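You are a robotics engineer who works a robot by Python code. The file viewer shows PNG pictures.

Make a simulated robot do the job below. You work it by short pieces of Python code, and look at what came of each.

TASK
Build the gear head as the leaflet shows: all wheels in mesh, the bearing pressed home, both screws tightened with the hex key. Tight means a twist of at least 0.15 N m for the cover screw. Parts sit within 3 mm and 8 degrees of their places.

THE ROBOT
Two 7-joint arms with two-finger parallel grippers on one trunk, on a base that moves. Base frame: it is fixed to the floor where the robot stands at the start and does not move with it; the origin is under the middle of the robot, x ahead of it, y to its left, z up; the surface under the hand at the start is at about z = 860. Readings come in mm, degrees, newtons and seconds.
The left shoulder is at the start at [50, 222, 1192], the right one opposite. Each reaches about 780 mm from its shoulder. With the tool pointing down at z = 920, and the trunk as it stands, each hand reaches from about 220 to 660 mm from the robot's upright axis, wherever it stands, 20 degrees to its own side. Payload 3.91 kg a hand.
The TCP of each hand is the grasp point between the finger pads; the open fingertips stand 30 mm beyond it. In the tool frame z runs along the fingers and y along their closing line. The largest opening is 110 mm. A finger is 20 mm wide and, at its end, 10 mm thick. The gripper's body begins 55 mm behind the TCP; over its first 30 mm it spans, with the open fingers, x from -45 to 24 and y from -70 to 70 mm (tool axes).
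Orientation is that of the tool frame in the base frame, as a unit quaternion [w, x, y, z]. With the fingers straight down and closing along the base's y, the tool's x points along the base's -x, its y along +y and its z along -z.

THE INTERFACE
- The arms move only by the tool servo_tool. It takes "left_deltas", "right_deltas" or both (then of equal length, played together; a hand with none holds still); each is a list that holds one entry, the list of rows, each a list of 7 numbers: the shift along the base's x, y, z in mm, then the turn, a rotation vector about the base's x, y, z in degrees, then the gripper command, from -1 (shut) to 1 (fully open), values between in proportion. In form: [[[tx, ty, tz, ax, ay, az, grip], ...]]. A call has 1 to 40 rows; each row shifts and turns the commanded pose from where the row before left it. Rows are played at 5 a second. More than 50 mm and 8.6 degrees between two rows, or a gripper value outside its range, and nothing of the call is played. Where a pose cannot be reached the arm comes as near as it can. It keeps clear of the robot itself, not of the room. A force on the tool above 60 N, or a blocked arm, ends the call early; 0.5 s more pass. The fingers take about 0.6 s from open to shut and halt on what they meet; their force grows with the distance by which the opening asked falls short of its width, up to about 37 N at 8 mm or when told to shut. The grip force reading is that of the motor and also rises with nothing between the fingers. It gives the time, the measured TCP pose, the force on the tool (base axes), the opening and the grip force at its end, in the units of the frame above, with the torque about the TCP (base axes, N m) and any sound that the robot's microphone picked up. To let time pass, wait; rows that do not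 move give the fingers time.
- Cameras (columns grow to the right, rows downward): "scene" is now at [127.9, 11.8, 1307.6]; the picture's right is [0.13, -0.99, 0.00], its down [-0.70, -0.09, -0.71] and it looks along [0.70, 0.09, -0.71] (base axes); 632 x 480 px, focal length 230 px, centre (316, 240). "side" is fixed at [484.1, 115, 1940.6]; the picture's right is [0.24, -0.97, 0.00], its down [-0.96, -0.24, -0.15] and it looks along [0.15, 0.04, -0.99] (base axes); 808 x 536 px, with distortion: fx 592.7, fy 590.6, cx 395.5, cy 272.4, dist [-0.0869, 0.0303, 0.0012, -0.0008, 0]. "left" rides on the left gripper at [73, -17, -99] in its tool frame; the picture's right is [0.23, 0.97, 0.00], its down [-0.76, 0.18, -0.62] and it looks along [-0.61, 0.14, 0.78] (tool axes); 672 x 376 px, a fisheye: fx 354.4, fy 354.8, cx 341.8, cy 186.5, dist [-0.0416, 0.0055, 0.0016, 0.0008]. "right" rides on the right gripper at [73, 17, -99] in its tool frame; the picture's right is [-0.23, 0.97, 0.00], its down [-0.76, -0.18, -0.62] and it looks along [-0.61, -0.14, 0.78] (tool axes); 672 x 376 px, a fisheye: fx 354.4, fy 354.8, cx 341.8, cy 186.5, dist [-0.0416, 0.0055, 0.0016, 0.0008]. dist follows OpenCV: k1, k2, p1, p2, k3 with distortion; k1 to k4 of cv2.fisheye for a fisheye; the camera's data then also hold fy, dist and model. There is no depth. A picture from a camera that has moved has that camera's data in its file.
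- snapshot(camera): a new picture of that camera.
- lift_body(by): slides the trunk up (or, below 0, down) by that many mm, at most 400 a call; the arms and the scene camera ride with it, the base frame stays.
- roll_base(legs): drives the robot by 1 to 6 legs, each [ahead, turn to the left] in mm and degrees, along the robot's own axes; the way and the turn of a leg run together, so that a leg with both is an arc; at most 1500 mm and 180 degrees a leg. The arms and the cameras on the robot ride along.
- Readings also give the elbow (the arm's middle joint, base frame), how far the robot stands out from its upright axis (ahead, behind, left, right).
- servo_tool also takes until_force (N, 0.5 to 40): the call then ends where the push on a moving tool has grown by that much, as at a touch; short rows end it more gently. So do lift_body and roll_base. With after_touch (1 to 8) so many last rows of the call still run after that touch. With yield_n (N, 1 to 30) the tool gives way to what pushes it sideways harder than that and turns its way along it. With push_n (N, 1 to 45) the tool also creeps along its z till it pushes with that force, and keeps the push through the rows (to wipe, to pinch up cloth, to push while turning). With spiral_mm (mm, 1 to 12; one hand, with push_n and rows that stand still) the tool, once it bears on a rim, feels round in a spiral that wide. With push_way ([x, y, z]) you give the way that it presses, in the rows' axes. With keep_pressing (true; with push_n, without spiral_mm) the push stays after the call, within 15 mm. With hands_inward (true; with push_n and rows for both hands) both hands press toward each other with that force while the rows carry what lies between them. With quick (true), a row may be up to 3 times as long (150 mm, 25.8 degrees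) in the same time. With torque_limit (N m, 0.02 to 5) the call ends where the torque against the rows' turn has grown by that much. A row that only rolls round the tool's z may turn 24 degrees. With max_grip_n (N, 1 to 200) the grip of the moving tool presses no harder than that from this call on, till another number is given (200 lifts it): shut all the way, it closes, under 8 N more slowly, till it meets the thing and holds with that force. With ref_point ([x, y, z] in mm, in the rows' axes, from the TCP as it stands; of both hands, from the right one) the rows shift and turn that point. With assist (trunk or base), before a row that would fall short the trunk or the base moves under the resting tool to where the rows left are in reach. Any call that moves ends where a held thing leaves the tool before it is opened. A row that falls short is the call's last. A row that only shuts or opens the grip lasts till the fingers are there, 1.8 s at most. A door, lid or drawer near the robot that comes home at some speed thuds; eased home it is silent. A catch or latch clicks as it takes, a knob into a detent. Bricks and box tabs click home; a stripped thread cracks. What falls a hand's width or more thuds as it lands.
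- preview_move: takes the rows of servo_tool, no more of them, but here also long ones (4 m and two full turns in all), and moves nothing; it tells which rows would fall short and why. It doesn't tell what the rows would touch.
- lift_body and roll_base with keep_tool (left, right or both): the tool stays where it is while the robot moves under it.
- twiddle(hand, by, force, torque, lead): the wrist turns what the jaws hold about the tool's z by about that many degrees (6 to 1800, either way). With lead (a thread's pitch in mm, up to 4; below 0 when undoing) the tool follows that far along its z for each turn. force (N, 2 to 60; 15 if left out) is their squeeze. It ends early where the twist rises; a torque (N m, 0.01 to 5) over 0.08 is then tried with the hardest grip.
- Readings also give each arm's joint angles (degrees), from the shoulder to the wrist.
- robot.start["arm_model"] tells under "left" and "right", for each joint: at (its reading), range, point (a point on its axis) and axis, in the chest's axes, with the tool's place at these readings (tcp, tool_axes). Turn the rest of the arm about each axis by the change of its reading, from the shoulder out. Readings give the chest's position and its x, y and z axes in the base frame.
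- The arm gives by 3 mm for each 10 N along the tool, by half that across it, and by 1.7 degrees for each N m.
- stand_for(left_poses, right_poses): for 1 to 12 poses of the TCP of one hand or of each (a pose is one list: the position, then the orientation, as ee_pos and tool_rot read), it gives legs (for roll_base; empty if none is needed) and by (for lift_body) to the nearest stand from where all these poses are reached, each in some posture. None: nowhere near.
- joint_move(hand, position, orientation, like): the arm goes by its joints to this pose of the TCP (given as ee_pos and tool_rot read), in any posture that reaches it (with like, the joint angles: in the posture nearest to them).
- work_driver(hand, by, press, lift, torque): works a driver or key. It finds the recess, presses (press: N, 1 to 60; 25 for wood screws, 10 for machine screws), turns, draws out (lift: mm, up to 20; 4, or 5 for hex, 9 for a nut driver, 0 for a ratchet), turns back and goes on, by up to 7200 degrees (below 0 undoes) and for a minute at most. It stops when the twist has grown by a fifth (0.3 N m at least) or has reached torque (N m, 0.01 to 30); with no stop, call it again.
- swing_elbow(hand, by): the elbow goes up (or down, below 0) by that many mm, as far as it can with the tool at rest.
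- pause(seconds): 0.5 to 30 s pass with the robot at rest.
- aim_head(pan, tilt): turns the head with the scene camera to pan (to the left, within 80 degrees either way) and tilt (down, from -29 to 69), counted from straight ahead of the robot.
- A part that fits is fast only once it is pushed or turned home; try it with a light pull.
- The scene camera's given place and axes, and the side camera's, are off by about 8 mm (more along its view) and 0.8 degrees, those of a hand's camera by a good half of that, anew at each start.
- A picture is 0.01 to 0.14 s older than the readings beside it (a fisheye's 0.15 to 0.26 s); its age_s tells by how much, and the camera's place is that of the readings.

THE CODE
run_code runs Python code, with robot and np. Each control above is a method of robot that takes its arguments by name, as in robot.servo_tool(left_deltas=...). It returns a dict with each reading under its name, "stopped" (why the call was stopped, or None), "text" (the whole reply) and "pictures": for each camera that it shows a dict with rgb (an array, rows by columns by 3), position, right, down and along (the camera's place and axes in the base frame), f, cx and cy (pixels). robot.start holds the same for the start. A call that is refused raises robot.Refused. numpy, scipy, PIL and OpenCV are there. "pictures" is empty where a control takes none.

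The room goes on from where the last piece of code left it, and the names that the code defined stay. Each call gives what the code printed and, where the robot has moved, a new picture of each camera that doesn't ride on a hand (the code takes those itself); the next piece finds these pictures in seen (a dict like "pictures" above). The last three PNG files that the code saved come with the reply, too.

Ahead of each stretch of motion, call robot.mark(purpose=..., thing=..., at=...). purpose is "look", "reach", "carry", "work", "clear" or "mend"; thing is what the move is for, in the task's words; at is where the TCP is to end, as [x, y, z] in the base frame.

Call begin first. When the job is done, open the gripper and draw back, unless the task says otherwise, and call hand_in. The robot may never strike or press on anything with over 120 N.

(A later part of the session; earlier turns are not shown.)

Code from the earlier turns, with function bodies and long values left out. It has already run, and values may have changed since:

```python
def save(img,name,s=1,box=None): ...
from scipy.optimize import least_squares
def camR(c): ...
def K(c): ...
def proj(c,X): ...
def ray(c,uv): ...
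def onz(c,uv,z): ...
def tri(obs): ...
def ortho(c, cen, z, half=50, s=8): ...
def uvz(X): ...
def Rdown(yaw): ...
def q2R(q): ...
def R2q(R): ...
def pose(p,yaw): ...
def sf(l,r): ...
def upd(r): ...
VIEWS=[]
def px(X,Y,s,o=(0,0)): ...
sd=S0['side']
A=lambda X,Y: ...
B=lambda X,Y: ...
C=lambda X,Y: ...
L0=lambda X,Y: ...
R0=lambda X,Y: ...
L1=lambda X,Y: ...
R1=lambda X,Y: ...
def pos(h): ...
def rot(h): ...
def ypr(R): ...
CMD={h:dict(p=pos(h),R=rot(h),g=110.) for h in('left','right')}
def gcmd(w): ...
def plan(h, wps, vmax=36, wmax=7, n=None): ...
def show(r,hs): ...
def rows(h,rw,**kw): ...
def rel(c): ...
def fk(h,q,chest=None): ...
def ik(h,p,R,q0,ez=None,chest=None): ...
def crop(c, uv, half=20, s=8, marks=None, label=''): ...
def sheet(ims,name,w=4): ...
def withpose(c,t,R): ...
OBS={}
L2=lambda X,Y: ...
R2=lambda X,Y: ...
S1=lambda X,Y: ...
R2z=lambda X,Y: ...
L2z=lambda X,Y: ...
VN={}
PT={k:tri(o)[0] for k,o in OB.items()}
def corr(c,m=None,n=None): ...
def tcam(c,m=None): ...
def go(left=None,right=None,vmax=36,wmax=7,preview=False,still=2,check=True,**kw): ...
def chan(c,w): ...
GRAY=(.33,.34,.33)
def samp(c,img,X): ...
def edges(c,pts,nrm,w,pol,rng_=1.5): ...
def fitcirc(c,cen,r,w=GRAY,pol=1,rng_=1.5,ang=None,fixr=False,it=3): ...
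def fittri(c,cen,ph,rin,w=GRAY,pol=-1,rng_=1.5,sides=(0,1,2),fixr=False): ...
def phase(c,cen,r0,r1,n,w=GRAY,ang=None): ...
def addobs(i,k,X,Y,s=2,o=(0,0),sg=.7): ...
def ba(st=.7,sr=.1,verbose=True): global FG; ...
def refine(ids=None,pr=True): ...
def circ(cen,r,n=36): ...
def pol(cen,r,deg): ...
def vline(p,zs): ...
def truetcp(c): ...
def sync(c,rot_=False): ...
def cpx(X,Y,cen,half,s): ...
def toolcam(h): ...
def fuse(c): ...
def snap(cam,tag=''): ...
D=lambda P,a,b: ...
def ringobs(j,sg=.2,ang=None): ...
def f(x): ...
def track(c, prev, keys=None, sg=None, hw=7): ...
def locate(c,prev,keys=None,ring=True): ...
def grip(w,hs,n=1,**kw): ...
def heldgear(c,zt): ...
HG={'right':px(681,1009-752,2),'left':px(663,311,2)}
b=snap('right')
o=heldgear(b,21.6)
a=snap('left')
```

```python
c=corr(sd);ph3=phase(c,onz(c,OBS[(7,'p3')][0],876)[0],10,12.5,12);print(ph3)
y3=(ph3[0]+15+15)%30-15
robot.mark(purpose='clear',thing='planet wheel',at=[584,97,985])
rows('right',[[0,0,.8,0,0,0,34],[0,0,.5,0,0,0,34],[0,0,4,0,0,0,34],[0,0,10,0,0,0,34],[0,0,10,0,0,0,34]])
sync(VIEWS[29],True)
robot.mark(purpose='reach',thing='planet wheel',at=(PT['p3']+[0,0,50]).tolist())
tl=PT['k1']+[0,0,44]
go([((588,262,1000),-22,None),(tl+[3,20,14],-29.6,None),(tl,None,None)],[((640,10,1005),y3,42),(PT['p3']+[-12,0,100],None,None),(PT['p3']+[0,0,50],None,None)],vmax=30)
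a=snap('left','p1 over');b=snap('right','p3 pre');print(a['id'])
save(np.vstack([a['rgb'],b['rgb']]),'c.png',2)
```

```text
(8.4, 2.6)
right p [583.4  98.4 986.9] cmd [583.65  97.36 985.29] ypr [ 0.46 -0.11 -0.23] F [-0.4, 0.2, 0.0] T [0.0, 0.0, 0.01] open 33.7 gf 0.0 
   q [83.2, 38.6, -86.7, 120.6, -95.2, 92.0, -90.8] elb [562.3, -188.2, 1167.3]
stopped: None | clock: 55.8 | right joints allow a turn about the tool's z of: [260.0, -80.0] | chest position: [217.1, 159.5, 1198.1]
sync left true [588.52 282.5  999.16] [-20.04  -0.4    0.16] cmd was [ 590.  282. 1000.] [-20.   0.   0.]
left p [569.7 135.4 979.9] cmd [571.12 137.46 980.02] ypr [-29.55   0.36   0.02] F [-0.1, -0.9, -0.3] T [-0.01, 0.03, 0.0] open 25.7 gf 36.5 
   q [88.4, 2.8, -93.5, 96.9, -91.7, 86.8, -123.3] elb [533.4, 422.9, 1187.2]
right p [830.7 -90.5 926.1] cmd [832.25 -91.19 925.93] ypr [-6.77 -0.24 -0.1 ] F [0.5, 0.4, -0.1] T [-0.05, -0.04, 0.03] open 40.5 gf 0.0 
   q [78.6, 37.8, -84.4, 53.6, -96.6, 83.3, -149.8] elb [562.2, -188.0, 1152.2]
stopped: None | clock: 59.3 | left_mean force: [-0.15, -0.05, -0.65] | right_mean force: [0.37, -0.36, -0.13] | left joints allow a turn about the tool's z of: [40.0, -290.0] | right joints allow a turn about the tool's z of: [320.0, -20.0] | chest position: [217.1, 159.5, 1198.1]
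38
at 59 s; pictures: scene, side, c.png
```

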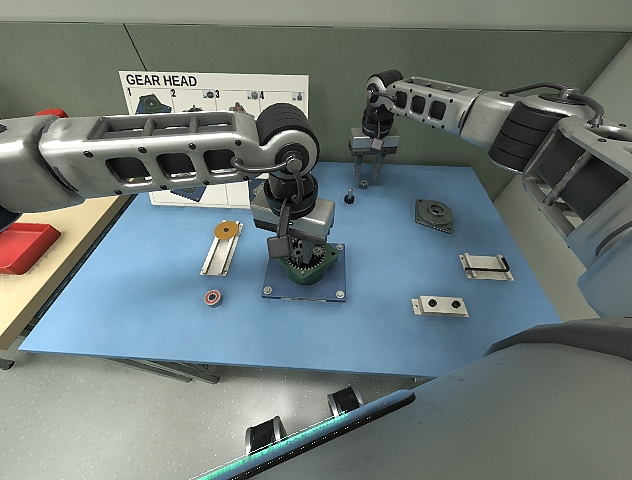

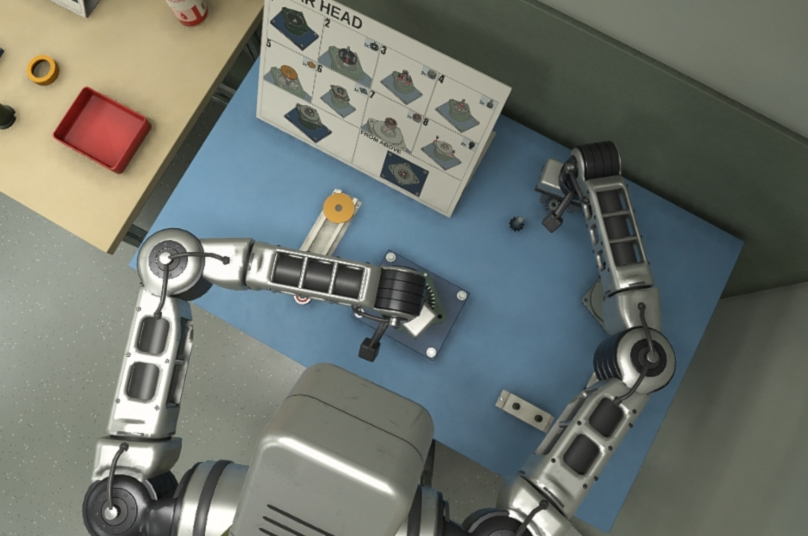

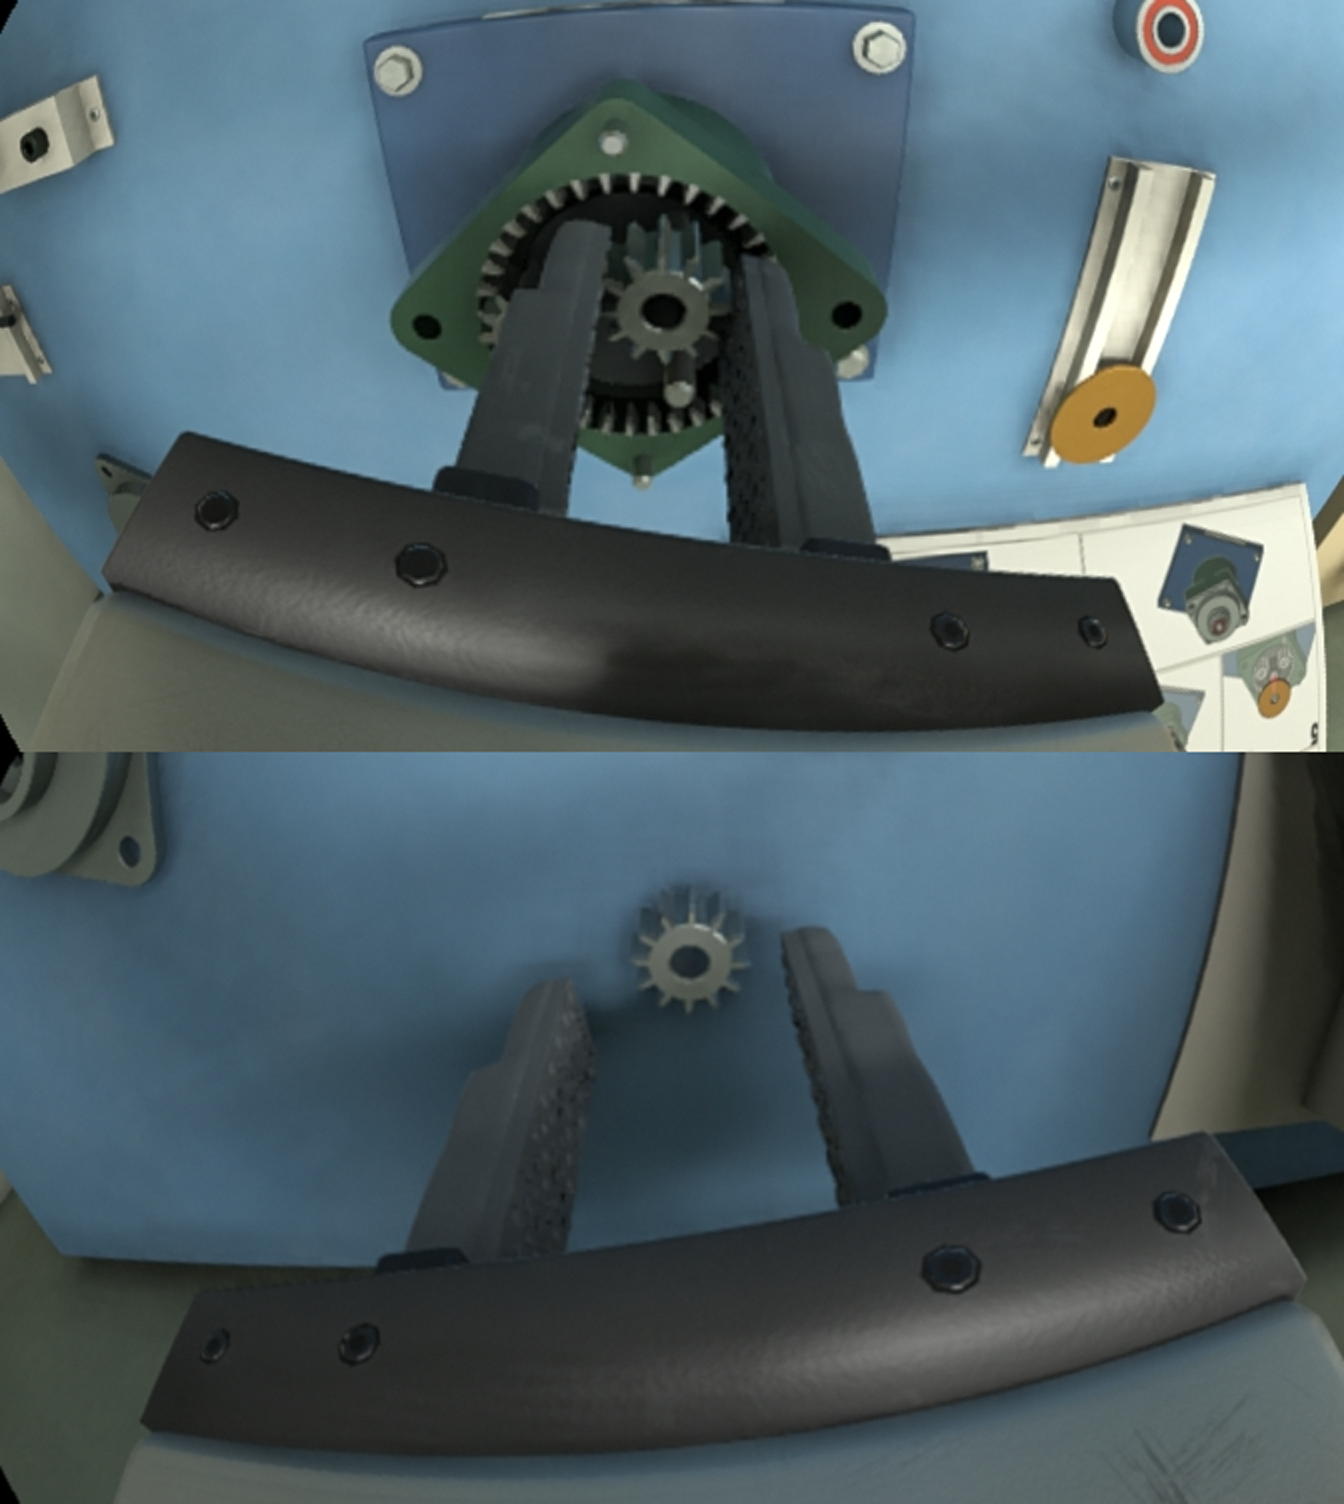

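```python
for k,X,Y in[('hL',846,315),('hR',427,327),('k0',679,396),('dB',642,482),('dF',612,143),('bea',1171,30),('was',1105,417),('bFL',883,49),('bFR',394,75),('s1',30,148),('covN',106,471)]: addobs(38,k,X,Y,sg=1.5 if k[0] in 'bs' and k!='bea' else .7)
for k,X,Y in[('p3',688,962),('covF',129,851)]: addobs(39,k,X,Y-752)
ba(st=.6,verbose=False);refine([38,39]);ba(st=.6,verbose=38)
p,R=truetcp(VIEWS[38]);print(p,ypr(R),'grasp z',truetcp(VIEWS[28])[0])
for zt in(21,22):
    o=heldgear(VIEWS[38],zt);print(zt,o,R.inv().apply(o[0][0]-p))
print(PT['k1'])
c=corr(VIEWS[39]);print(PT['p3'],truetcp(VIEWS[39])[0],phase(c,PT['p3'],10,12,12),fitcirc(c,PT['p3'],9.4,GRAY,-1,1))
s=snap('scene');sheet([crop(s,(306,250),25,16),crop(VIEWS[38],(330,150),50,8)],'a.png',2)
```

```text
38 hL (4.01, 0.102, 60) [ 0.16 -0.04]; 38 hR (4.05, 0.108, 60) [-0.24 -0.07]; 38 bea (12.49, 0.055, 46) [-0.27 -0.12]; 38 was (29.18, 0.222, 60) [-0.16 -0.02]; 39 p3 (4.33, 0.093, 60) [ 0.65 -0.17]; 38 left n 11 rms 0.31 [-0.4   0.22  0.22  0.   -0.01 -0.07] []
39 right n 2 rms 0.09 [-0.43 -0.45 -0.   -0.04  0.04 -0.02] []
finger rms 0.57 [ 9.5   0.64 29.99]
{'left': array([ 2.08, -0.75,  1.31,  0.29,  0.37, -0.31]), 'right': array([-2.86,  3.44,  7.23, -0.37,  0.44,  0.08]), 'scene': array([-0.31,  0.99, -1.11, -0.63,  0.92,  0.7 ]), 'side': array([ 1.4 ,  1.19,  7.53, -0.26, -0.41, -0.07])}
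cost 332.55723689898394 518
{'bBL': [663.4, 176.5, 874.3], 'bBR': [627.3, 35.4, 874.3], 'bFL': [551.1, 206.4, 874.3], 'bFR': [514.8, 63.7, 874.3], 'bea': [556.3, 313.0, 874.4], 'c0': [661.0, 221.7, 885.9], 'c1': [623.0, 238.5, 884.3], 'c2': [627.7, 198.4, 894.4], 'covF': [739.7, -223.3, 865.5], 'covL': [676.2, -188.4, 862.2], 'covN': [632.6, -247.7, 864.4], 'dB': [637.4, 108.0, 938.2], 'dF': [540.6, 133.4, 938.3], 'hL': [602.7, 174.0, 929.3], 'hR': [575.2, 67.4, 929.3], 'k0': [611.4, 126.9, 935.8], 'k1': [571.2, 137.4, 936.0], 'k2': [582.5, 97.1, 936.2], 'p1': [718.1, 481.5, 876.0], 'p2': [585.6, -52.7, 875.9], 'p3': [832.7, -91.1, 875.9], 'pinL': [664.1, 330.5, 891.9], 'pinN': [625.3, 315.8, 891.9], 'pinR': [657.5, 289.4, 891.9], 'ring': [589.0, 120.7, 929.3], 's1': [460.0, -102.2, 883.4], 's2': [448.9, -144.8, 883.5], 'sun': [781.1, -32.2, 902.8], 'tri': [589.0, 120.7, 918.7], 'was': [729.6, 292.8, 872.3]}
[568.93 136.48 980.67] [-29.66   0.33   0.02] grasp z [716.78 481.1  896.73]
21 ((array([570.34, 135.75, 959.67]), 4.27, 0.128, 60), (array([570.54, 135.81, 959.67]), 9.58, 0.185, 54), (14.16, 8.6)) [-1.7   0.05 20.99]
22 ((array([570.95, 135.54, 958.67]), 4.3, 0.129, 60), (array([571.16, 135.6 , 958.67]), 9.67, 0.187, 54), (14.17, 8.6)) [-2.34  0.17 21.99]
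[571.21 137.41 935.97]
[832.68 -91.11 875.87] [829.87 -91.39 926.53] (8.71, 8.0) (array([832.9 , -91.04, 875.87]), 9.69, 0.158, 57)
at 59 s; pictures: a.png
```

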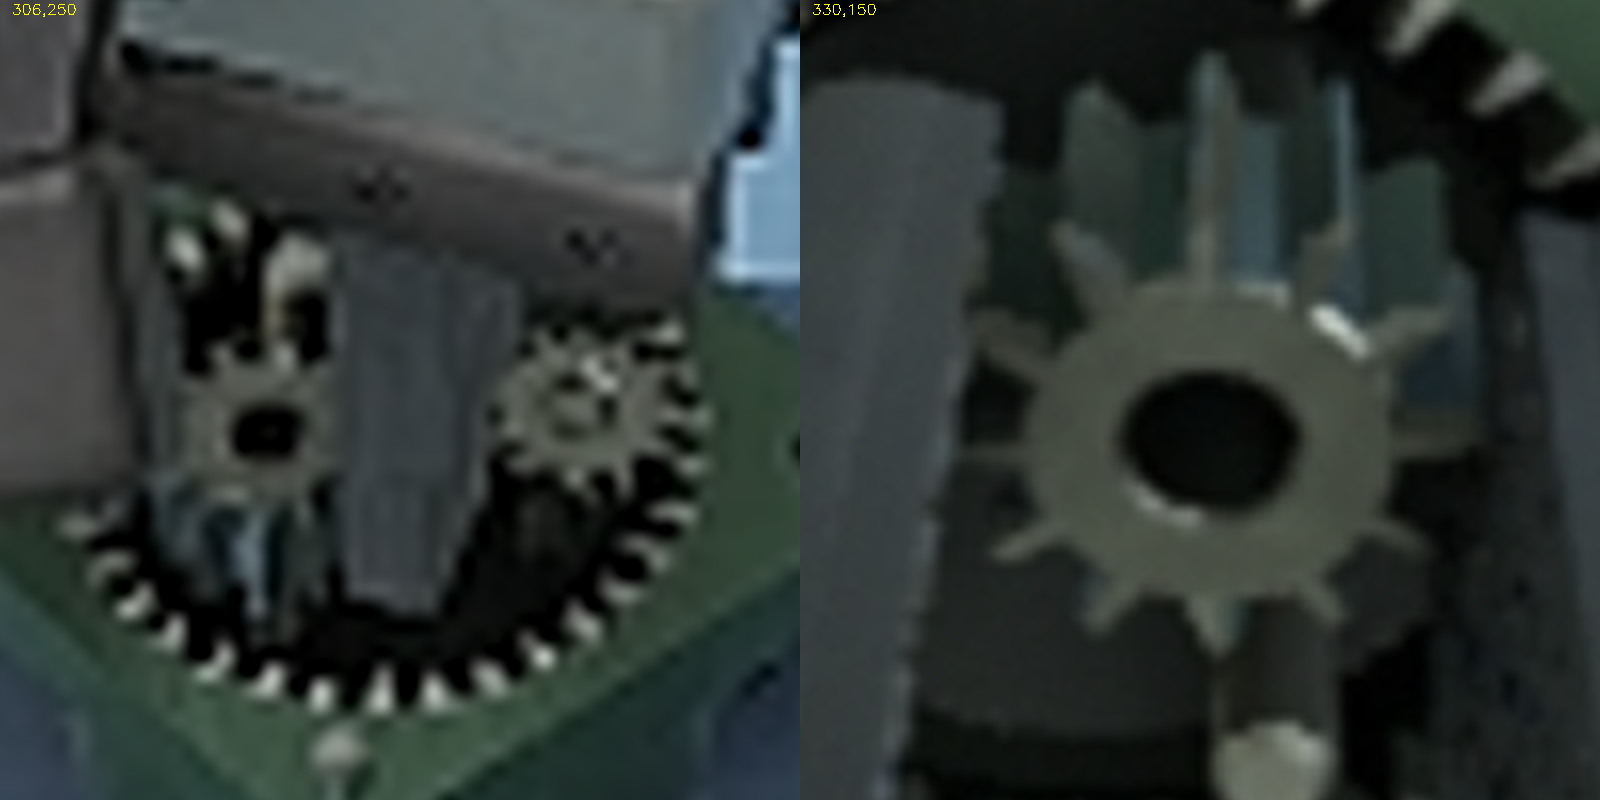

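```python
sync(VIEWS[38],True);sync(VIEWS[39],True)
robot.mark(purpose='carry',thing='planet wheel',at=[569.7,138,961])
go([(CMD['left']['p']+[.65,1.4,-3.8],-29,None)],[(PT['p3']+[-.5,0,22.3],-6.3,36)],vmax=12,still=0)
grip(0,['right'])
def pnp(c,sg_t=1.,sg_r=.12):
    ks=[k for j,k in OBS if j==c['id']];X=np.array([PT[k] for k in ks]);uv=np.array([OBS[(c['id'],k)][0] for k in ks]);sg=np.array([OBS[(c['id'],k)][1] for k in ks])
    s=least_squares(lambda n:np.r_[((proj(corr(c,None,n),X)-uv)/sg[:,None]).ravel(),n[:3]/sg_t,n[3:]/sg_r],np.zeros(6),loss='soft_l1',f_scale=2);VN[c['id']]=s.x
def locate(c,prev,keys=None,ring=False):
    track(c,prev,keys);pnp(c);refine([c['id']],pr=False);pnp(c);cc=corr(c)
    print({k:(proj(cc,PT[k])[0]-OBS[(j,k)][0]).round(1).tolist() for j,k in OBS if j==c['id']},VN[c['id']]);p,R=truetcp(c);print('true tcp',p,ypr(R));return cc
a=snap('left');ca=locate(a,38);print(heldgear(a,21),PT['k1'])
b=snap('right','p3 gripped');print(b['id'],truetcp(b)[0]);zt3=truetcp(b)[0][2]-875.9;print(zt3,heldgear(b,zt3))
sheet([crop(b,(342,120),60,7)],'a.png',1)
```

```text
sync left true [568.93 136.48 980.67] [-29.66   0.33   0.02] cmd was [571.12 137.46 980.02] [-29.6   0.    0. ]
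sync right true [829.87 -91.39 926.53] [-6.74 -0.25 -0.13] cmd was [832.25 -91.19 925.93] [-6.6  0.   0. ]
left p [569.6 138.7 976.6] cmd [569.58 137.88 976.87] ypr [-28.96  -0.22   0.06] F [0.4, 0.3, -1.3] T [0.0, -0.05, 0.0] open 25.7 gf 36.2 
   q [88.1, 3.3, -93.9, 97.4, -92.5, 86.2, -122.7] elb [530.6, 424.0, 1186.7]
right p [832.1 -92.6 897.3] cmd [832.18 -91.11 898.17] ypr [-6.19 -0.11  0.01] F [0.2, 0.5, 0.2] T [0.0, 0.03, 0.0] open 37.5 gf 0.0 
   q [76.0, 35.9, -84.7, 49.4, -96.7, 80.4, -152.3] elb [561.1, -177.8, 1138.5]
stopped: None | clock: 60.6 | left joints allow a turn about the tool's z of: [50.0, -290.0] | right joints allow a turn about the tool's z of: [320.0, -20.0] | chest position: [217.1, 159.5, 1198.1]
right p [832.1 -92.1 897.1] cmd [832.18 -91.11 898.17] ypr [-6.19 -0.11  0.01] F [-0.1, 0.3, 0.0] T [0.0, 0.02, 0.0] open 25.7 gf 37.0 
   q [76.0, 35.8, -84.7, 49.4, -96.7, 80.4, -152.3] elb [561.1, -177.8, 1138.5]
stopped: None | clock: 61.4 | left_mean force: [0.09, 0.07, -0.56] | right_mean force: [0.0, -0.26, 0.12] | right joints allow a turn about the tool's z of: [320.0, -20.0] | chest position: [217.1, 159.4, 1198.1]
tracked ['hL', 'hR', 'k0', 'dB', 'dF', 'bea', 'was', 'bFL', 'bFR', 's1', 'covN']
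{'hL': [-0.2, -0.2], 'hR': [0.1, -0.1], 'k0': [0.1, 1.0], 'dB': [-0.5, 0.2], 'dF': [0.3, 0.1], 'bea': [0.1, 0.0], 'was': [-0.2, 0.0], 'bFL': [-0.1, -0.4], 'bFR': [-0.9, -0.5], 's1': [0.6, -0.1], 'covN': [0.1, 0.3]} [ 0.51 -1.1  -0.41  0.08 -0.01 -0.06]
true tcp [570.33 138.78 976.71] [-29.14  -0.15   0.11]
((array([571.93, 138.02, 955.71]), 4.27, 0.115, 60), (array([572.08, 138.1 , 955.71]), 9.61, 0.17, 55), (15.41, 9.2)) [571.21 137.41 935.97]
42 [832.72 -91.48 897.9 ]
22.000351605565356 ((array([832.86, -91.76, 875.9 ]), 4.6, 0.095, 60), (array([832.61, -91.59, 875.9 ]), 9.63, 0.127, 57), (8.04, 6.0))
at 61 s; pictures: scene, side, a.png
```

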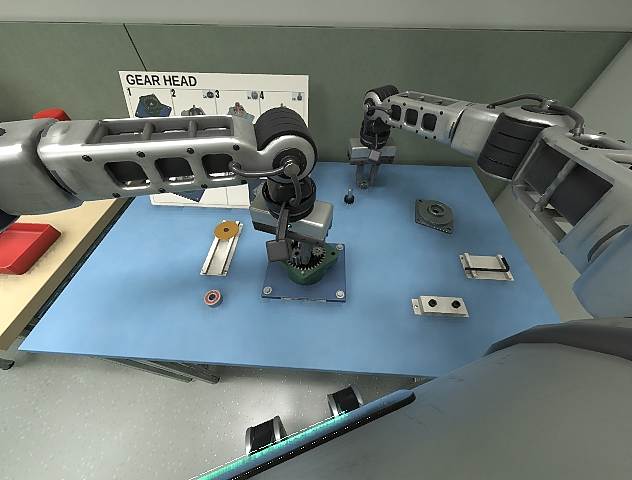

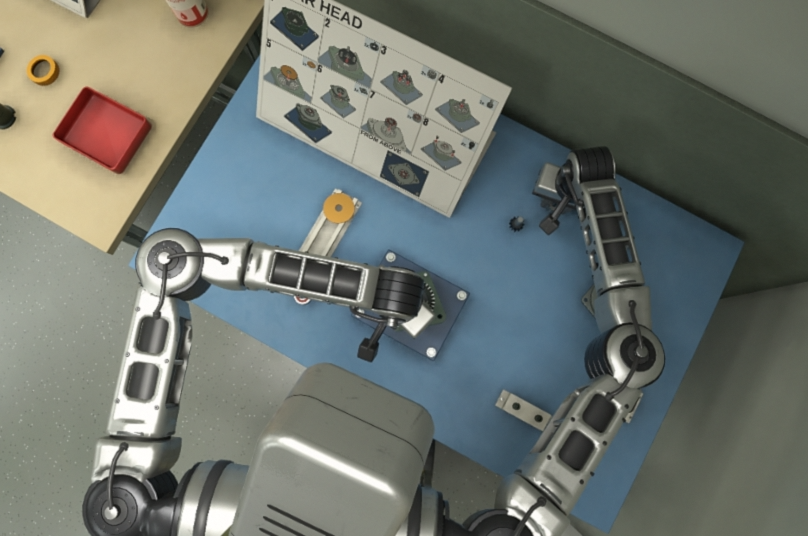

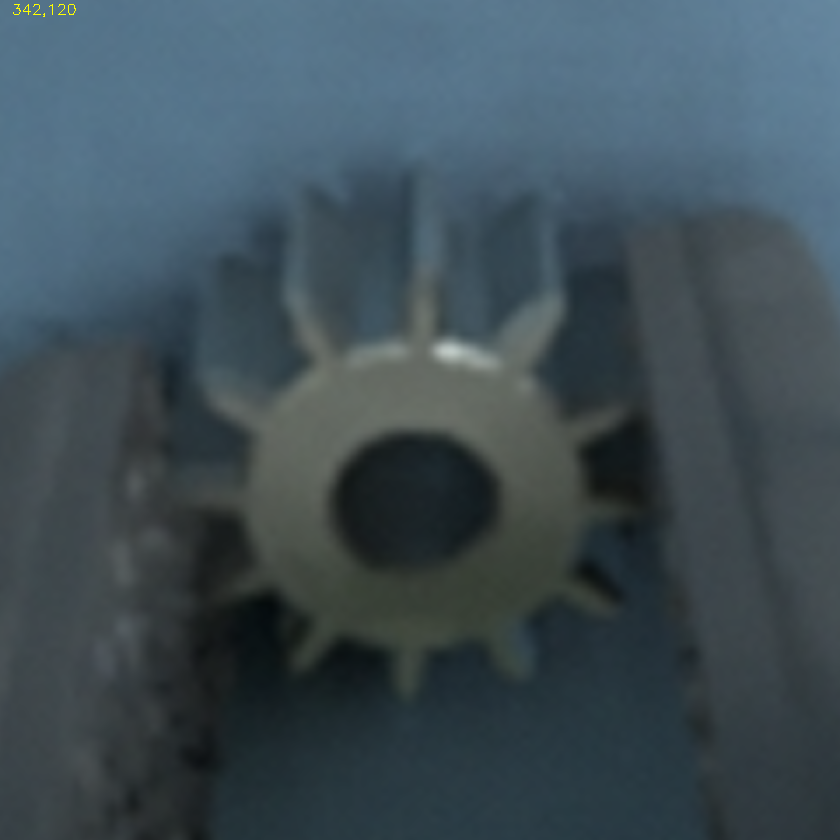

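```python
sync(a,True)
rows('left',[[-.7,-.55,-.6,0,0,0],[0]*6,[0]*6])
a=snap('left');ca=locate(a,38);o=heldgear(a,21);e=PT['k1']-(o[0][0]+o[1][0])/2;print(o,e)
if np.hypot(*e[:2])<.65:
    sync(a,True);dz=CMD['left']['p'][2]-960.5
    rows('left',[[e[0]*.7,e[1]*.7,-dz/12,0,0,0]]+[[0,0,-dz/12,0,0,0]]*11+[[0]*6]*2,until_force=6)
    a=snap('left');ca=locate(a,38);print(heldgear(a,21))
    sheet([crop(a,(330,150),60,7)],'a.png',1)
```

```text
sync left true [570.33 138.78 976.71] [-29.14  -0.15   0.11] cmd was [569.58 137.88 976.87] [-29.   0.   0.]
left p [568.8 138.7 975. ] cmd [569.63 138.23 976.11] ypr [-28.96  -0.22   0.06] F [-1.0, 0.3, 0.1] T [-0.01, -0.01, -0.02] open 25.7 gf 36.2 
   q [88.0, 3.3, -94.1, 97.6, -92.7, 86.1, -122.6] elb [527.3, 425.7, 1185.8]
stopped: None | clock: 62.1 | left_mean force: [0.16, 0.13, -0.36] | right_mean force: [0.22, -0.02, -0.21] | left joints allow a turn about the tool's z of: [50.0, -290.0] | chest position: [217.1, 159.5, 1198.1]
tracked ['hL', 'hR', 'k0', 'dB', 'dF', 'bea', 'was', 'bFL', 'bFR', 's1', 'covN']
{'hL': [-0.1, -0.0], 'hR': [0.1, -0.1], 'k0': [-0.2, -0.0], 'dB': [-0.4, 0.4], 'dF': [0.5, 0.4], 'bea': [0.1, -0.0], 'was': [-0.2, 0.0], 'bFL': [-0.0, -0.4], 'bFR': [-1.1, -0.5], 's1': [0.3, 0.1], 'covN': [-0.1, 0.4]} [ 0.77  0.51 -0.02  0.06 -0.01 -0.06]
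true tcp [569.38 139.06 975.2 ] [-29.12  -0.13   0.17]
((array([571.  , 138.33, 954.2 ]), 4.28, 0.097, 60), (array([571.17, 138.34, 954.2 ]), 9.59, 0.185, 54), (15.25, 9.6)) [  0.12  -0.92 -18.23]
at 62 s; pictures: scene, side
```

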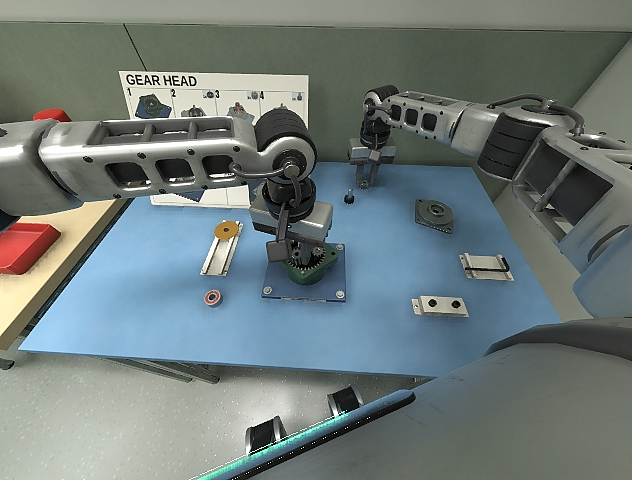

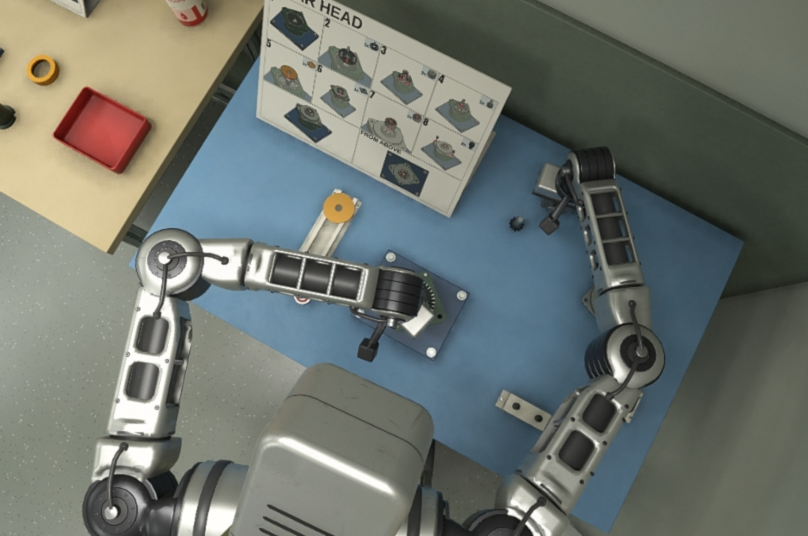

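```python
sync(a,True);dz=CMD['left']['p'][2]-960.3
rows('left',[[.1,-.8,0,0,0,0]]+[[0,0,-dz/12,0,0,0]]*12+[[0]*6]*2,until_force=6)
a=snap('left');ca=locate(a,38);print(heldgear(a,21))
sheet([crop(a,(330,150),60,7)],'a.png',1)
```

```text
sync left true [569.38 139.06 975.2 ] [-29.12  -0.13   0.17] cmd was [569.63 138.23 976.11] [-29.14  -0.15   0.11]
left p [570.8 137.5 962.5] cmd [569.48 138.26 960.3 ] ypr [-29.18  -0.14  -0.08] F [-0.4, 3.6, 0.4] T [0.09, 0.0, -0.02] open 25.7 gf 37.3 
   q [86.7, 2.9, -95.3, 96.7, -94.1, 84.8, -122.8] elb [532.8, 422.9, 1177.0]
stopped: None | clock: 65.4 | left_mean force: [0.58, 3.58, 1.42] | right_mean force: [-0.11, 0.17, 0.03] | left joints allow a turn about the tool's z of: [50.0, -300.0] | chest position: [217.1, 159.8, 1198.1]
tracked ['hL', 'hR', 'k0', 'dF', 'bea', 'was', 'bFL', 'bFR', 'covN']
{'hL': [-0.1, -0.1], 'hR': [0.1, -0.1], 'k0': [-0.7, 0.5], 'dF': [0.9, 0.8], 'bea': [0.1, -0.1], 'was': [-0.1, 0.2], 'bFL': [0.1, -0.4], 'bFR': [-0.9, -0.5], 'covN': [-0.0, 0.6]} [-0.04 -0.18 -0.27  0.07  0.02  0.01]
true tcp [570.08 137.24 961.67] [-29.14  -0.13   0.01]
((array([571.64, 136.47, 940.67]), 4.34, 0.089, 60), (array([571.76, 136.52, 940.67]), 9.58, 0.197, 52), (15.26, 8.5))
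at 65 s; pictures: scene, side, a.png
```

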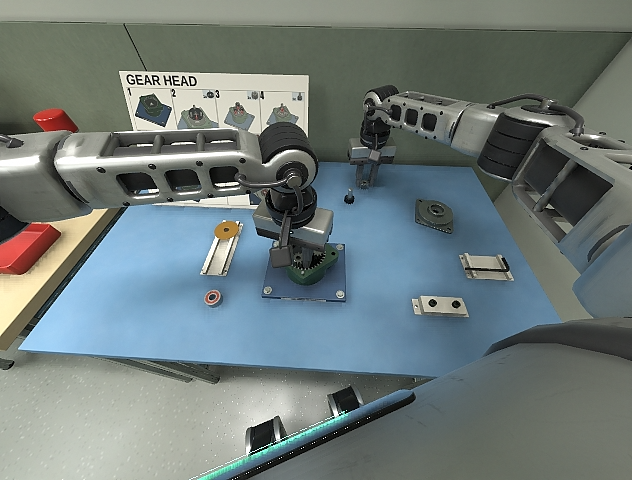

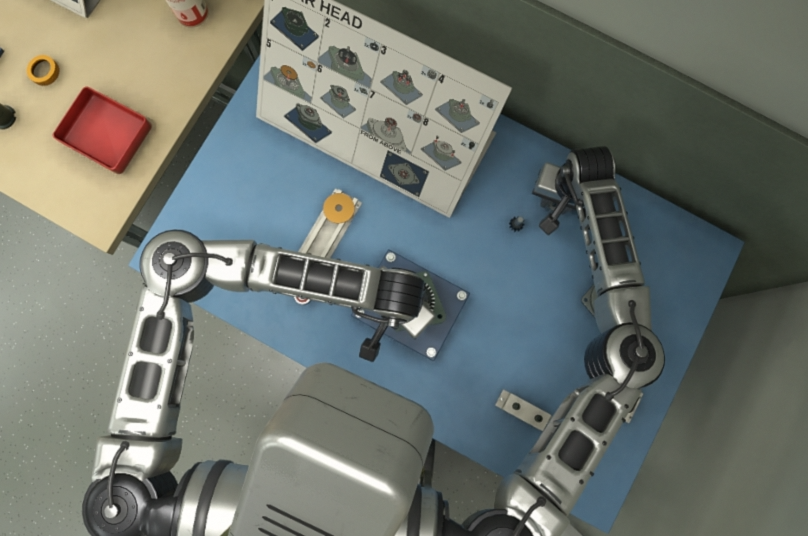

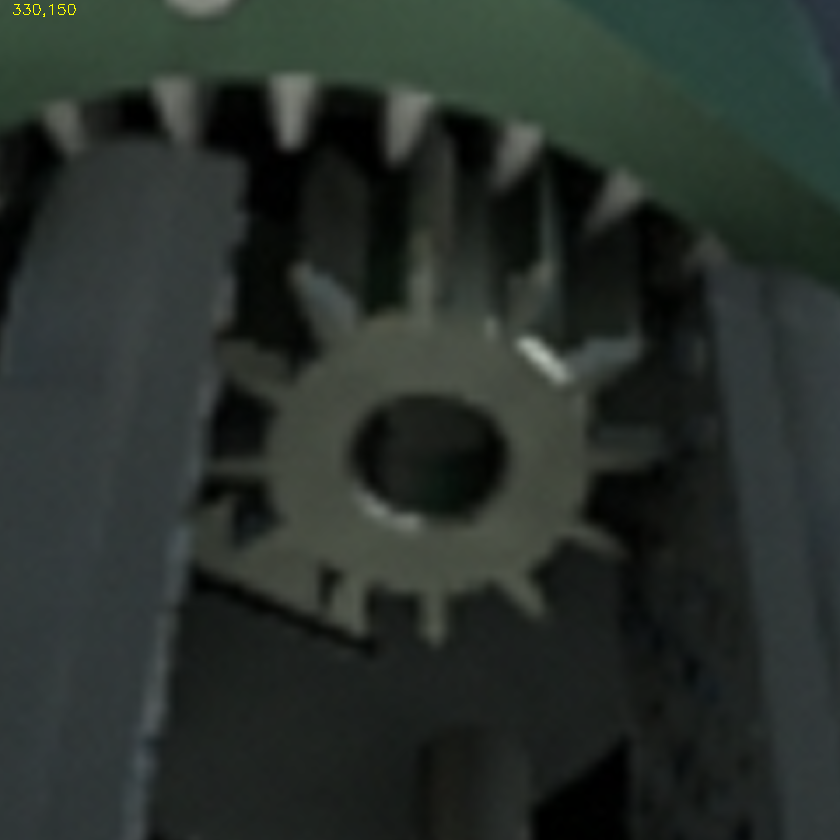

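```python
sync(a,True);sync(VIEWS[42],True)
robot.mark(purpose='clear',thing='planet wheel',at=[570,138,987])
rows('left',[[0,.7,0,0,0,0,33],[0,0,.3,0,0,0,33],[0,0,4,0,0,0,33],[0,0,10,0,0,0,33],[0,0,10,0,0,0,33]])
tr=PT['k0']+[0,0,42.5]
robot.mark(purpose='carry',thing='planet wheel',at=tr.tolist())
go([((585,230,1000),-22,50),((605,305,1000),-17,72)],[(PT['p3']+[-2,0,65],None,None),((760,-50,985),-3,None),(tr+[15,-25,14],1,None),(tr+[0,0,5],None,None),(tr,None,None)],vmax=28)
a=snap('left','wait2');b=snap('right','p3 over');print(a['id'])
save(np.vstack([a['rgb'],b['rgb']]),'c.png',2)
ca=locate(a,29,['hL','dB','dF','bea','bFL','bBL','bFR']);cb=locate(b,30,['hL','hR','dF','covN']);HG['right']=cpx(415,500,(342,120),60,7)
o=heldgear(b,22);print(o,PT['k0'])
```

```text
sync left true [570.08 137.24 961.67] [-29.14  -0.13   0.01] cmd was [569.48 138.26 960.3 ] [-29.12  -0.13   0.17]
sync right true [832.72 -91.48 897.9 ] [-6.26 -0.12  0.11] cmd was [832.18 -91.11 898.17] [-6.3  0.   0. ]
left p [569.3 138.1 984.9] cmd [570.08 137.94 985.97] ypr [-29.18  -0.11   0.03] F [0.1, -0.3, 0.0] T [0.02, 0.03, 0.01] open 32.6 gf 0.1 
   q [89.0, 3.4, -93.0, 97.7, -91.6, 87.0, -122.5] elb [536.0, 426.9, 1192.7]
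stopped: None | clock: 67.0 | left joints allow a turn about the tool's z of: [50.0, -290.0] | chest position: [217.1, 159.4, 1198.1]
left p [ 602.6  304.7 1001.2] cmd [ 605.  305. 1000.] ypr [-16.79  -0.05  -0.34] F [-0.8, 0.5, 0.2] T [0.01, 0.05, 0.03] open 71.4 gf 0.0 
   q [91.1, 32.5, -92.4, 108.0, -89.4, 87.7, -129.2] elb [477.4, 563.7, 1198.7]
right p [614.9 127.  977.4] cmd [611.4 126.9 978.3] ypr [ 1.26 -0.    0.34] F [-0.5, -0.6, -1.6] T [-0.01, 0.0, 0.01] open 25.7 gf 36.9 
   q [82.6, 32.4, -87.1, 110.6, -96.1, 91.0, -95.4] elb [573.0, -158.8, 1162.0]
stopped: None | clock: 70.7 | left_mean force: [-0.22, -0.33, -0.08] | right_mean force: [-0.13, 0.2, -1.1] | left joints allow a turn about the tool's z of: [40.0, -300.0] | right joints allow a turn about the tool's z of: [270.0, -70.0] | chest position: [216.8, 159.7, 1195.5]
45
tracked ['hL', 'dF', 'bFL', 'bFR']
{'hL': [-0.0, 0.0], 'dF': [0.3, -0.0], 'bFL': [-0.2, -0.3], 'bFR': [0.6, -0.2]} [ 0.04  0.11 -0.35  0.05 -0.01 -0.01]
true tcp [ 603.52  304.63 1000.66] [-16.78  -0.01  -0.3 ]
tracked ['hL', 'hR', 'covN']
{'hL': [0.0, -0.1], 'hR': [-0.0, 0.1], 'covN': [-0.3, -0.4]} [-0.27 -0.59  0.4  -0.04  0.03  0.01]
true tcp [613.59 126.53 976.92] [1.27 0.05 0.24]
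((array([613.63, 126.43, 954.92]), 4.47, 0.122, 60), (array([613.52, 126.45, 954.92]), 9.61, 0.156, 44), (14.67, 7.5)) [611.4 126.9 935.8]
at 71 s; pictures: scene, side, c.png
```

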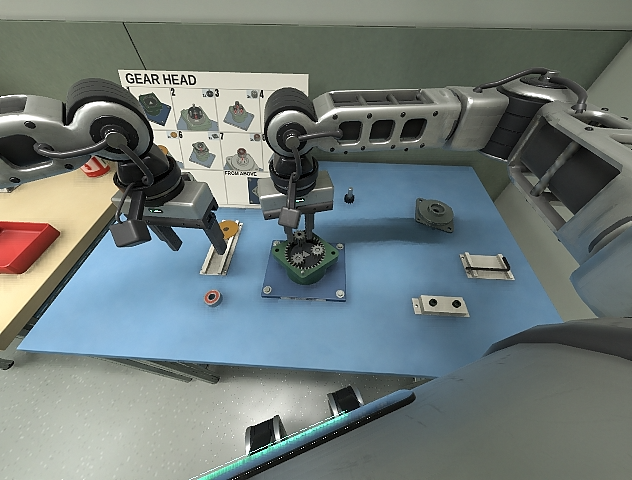

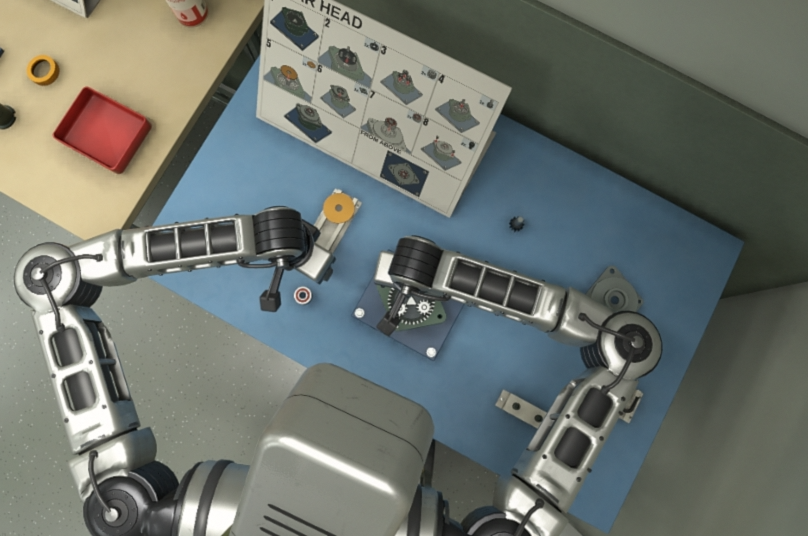

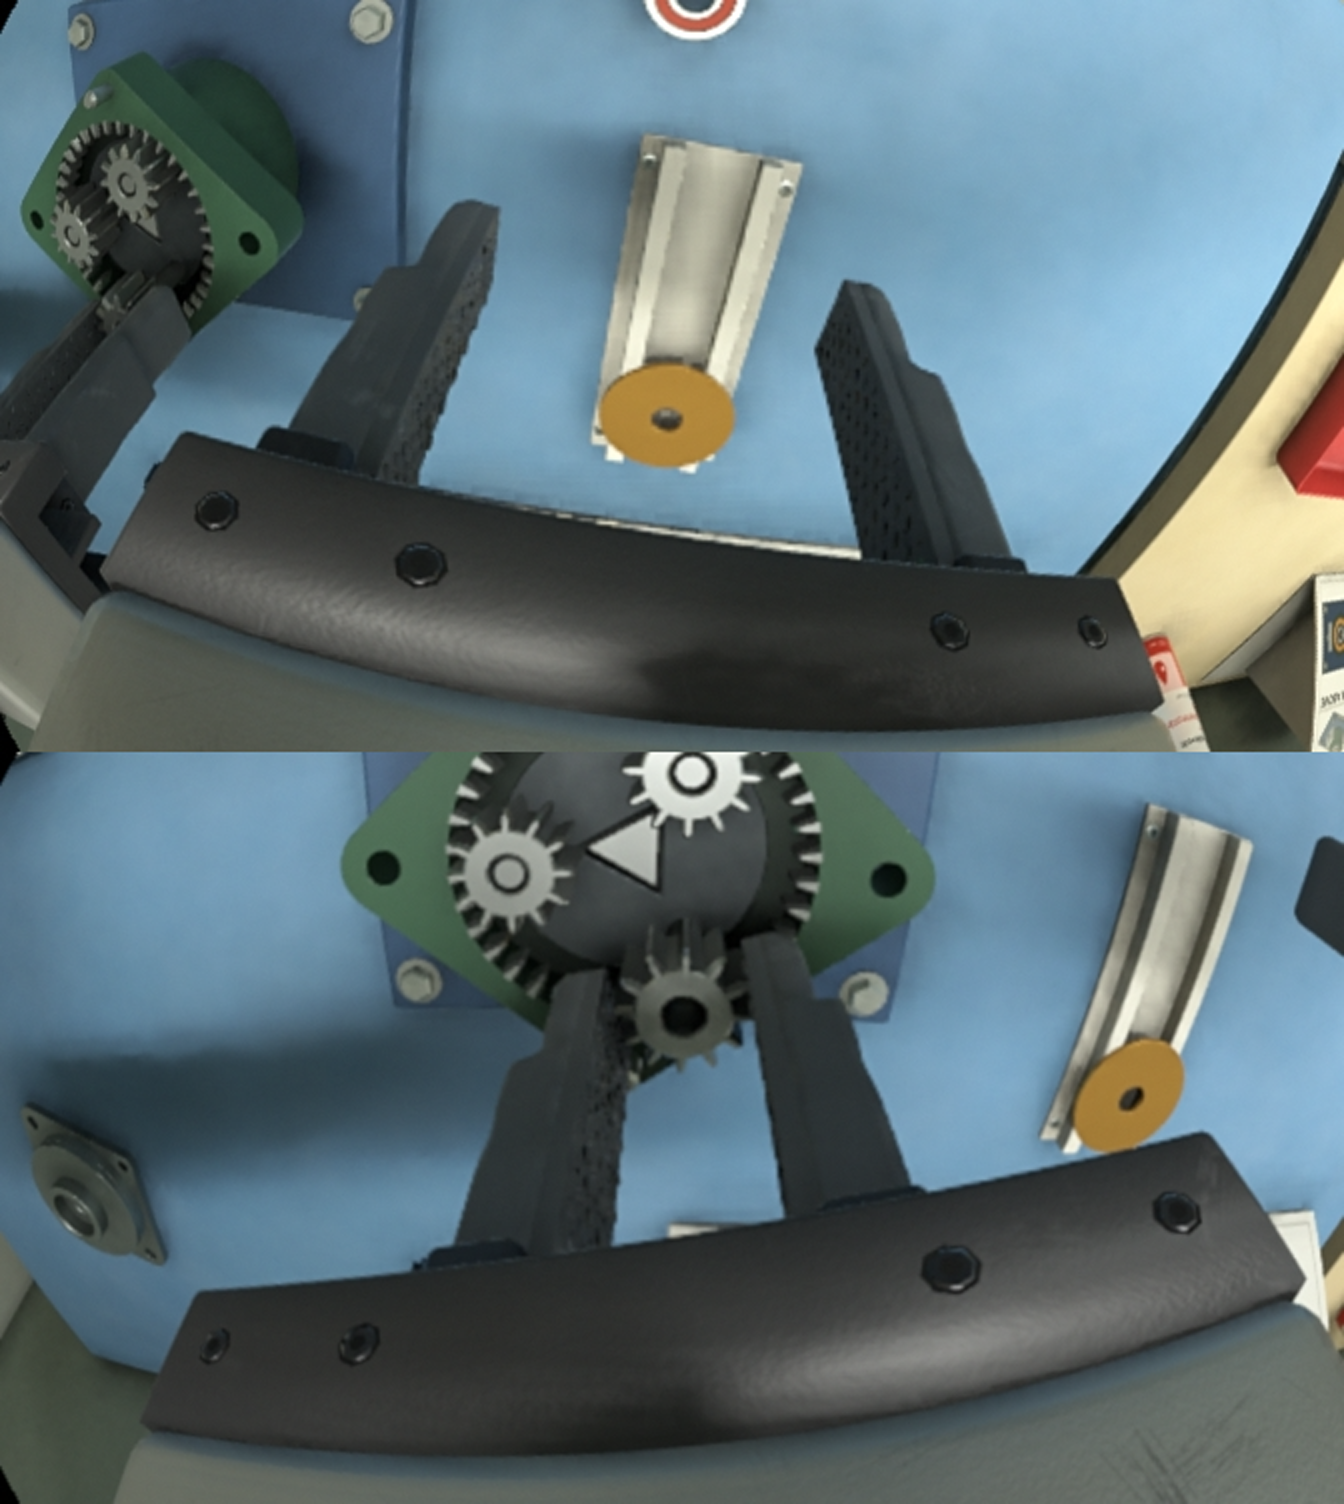

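```python
for k in('k1','k2'): print(k,PT[k],fitcirc(cb,PT[k],3.1,GRAY,-1,.9),fitcirc(cb,PT[k],9.5,GRAY,-1,1),phase(cb,PT[k],10,12,12))
sh=fitcirc(cb,PT['k2'],3.1,GRAY,-1,.9)[0]-PT['k2'];K0=PT['k0']+np.clip(sh,-.8,.8);e=K0-o[0][0];print(sh,e)
sync(b,True)
robot.mark(purpose='carry',thing='planet wheel',at=[611.5,127,961])
rows('right',[[e[0]*.45,e[1]*.45,0,0,0,0],[e[0]*.4,e[1]*.4,0,0,0,0],[0]*6,[0]*6])
b=snap('right');cb=locate(b,46);o=heldgear(b,22);e=K0-(o[0][0]+o[1][0])/2;print(o,e)
if np.hypot(*e[:2])<.8:
    sync(b,True);dz=CMD['right']['p'][2]-960.5
    rows('right',[[e[0]*.7,e[1]*.7,-dz/12,0,0,0]]+[[0,0,-dz/12,0,0,0]]*11+[[0]*6]*2,until_force=6)
    b=snap('right');cb=locate(b,46);print(heldgear(b,22))
    sheet([crop(b,(342,110),80,7)],'a.png',1)
```

```text
k1 [571.21 137.41 935.97] (array([571.31, 136.89, 935.97]), 3.16, 0.035, 55) (array([571.54, 136.92, 935.97]), 9.45, 0.077, 34) (13.99, 28.2)
k2 [582.49  97.13 936.18] (array([583.25,  96.95, 936.18]), 3.14, 0.046, 60) (array([583.4 ,  96.72, 936.18]), 9.47, 0.087, 48) (16.66, 16.6)
[ 0.76 -0.18  0.  ] [ -1.47   0.29 -19.11]
sync right true [613.59 126.53 976.92] [1.27 0.05 0.24] cmd was [611.4 126.9 978.3] [1. 0. 0.]
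right p [612.6 127.3 977.7] cmd [612.34 126.78 976.92] ypr [ 1.26 -0.    0.34] F [0.8, -0.3, -0.6] T [0.01, -0.03, 0.03] open 25.7 gf 37.0 
   q [82.8, 32.4, -87.0, 110.9, -96.0, 91.1, -95.1] elb [573.0, -158.8, 1162.0]
stopped: None | clock: 71.6 | left_mean force: [0.3, -0.07, 0.06] | right_mean force: [0.01, 0.01, -0.09] | right joints allow a turn about the tool's z of: [270.0, -70.0] | chest position: [216.8, 159.7, 1195.5]
tracked ['hL', 'hR', 'covN']
{'hL': [-0.0, -0.0], 'hR': [0.0, 0.0], 'covN': [-0.2, -0.1]} [ 0.18 -0.03 -0.21 -0.03  0.    0.04]
true tcp [612.46 127.14 977.9 ] [1.27 0.01 0.27]
((array([612.52, 127.03, 955.9 ]), 4.46, 0.095, 60), (array([612.44, 127.13, 955.9 ]), 9.65, 0.134, 45), (14.78, 6.9)) [ -0.32  -0.36 -20.1 ]
sync right true [612.46 127.14 977.9 ] [1.27 0.01 0.27] cmd was [612.34 126.78 976.92] [1.27 0.05 0.24]
right p [610.8 127.7 962. ] cmd [612.24 126.89 960.5 ] ypr [ 1.26 -0.    0.34] F [-0.1, 0.0, -0.5] T [0.0, -0.02, 0.06] open 25.7 gf 37.4 
   q [81.1, 32.4, -88.2, 110.9, -98.0, 89.7, -95.0] elb [570.7, -160.4, 1154.9]
stopped: None | clock: 74.6 | left_mean force: [-0.28, -0.15, -0.03] | right_mean force: [-0.07, 0.25, -0.89] | right joints allow a turn about the tool's z of: [270.0, -70.0] | chest position: [216.8, 159.7, 1195.5]
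tracked ['hL', 'hR', 'covN']
{'hL': [0.0, -0.0], 'hR': [0.0, 0.1], 'covN': [-0.3, -0.2]} [ 0.7  -0.47  0.24 -0.06 -0.01  0.04]
true tcp [611.1  126.99 961.78] [1.27 0.02 0.26]
((array([611.22, 126.85, 939.78]), 4.55, 0.109, 60), (array([611.05, 126.95, 939.78]), 9.63, 0.132, 52), (16.06, 11.0))
at 75 s; pictures: scene, side, a.png
```

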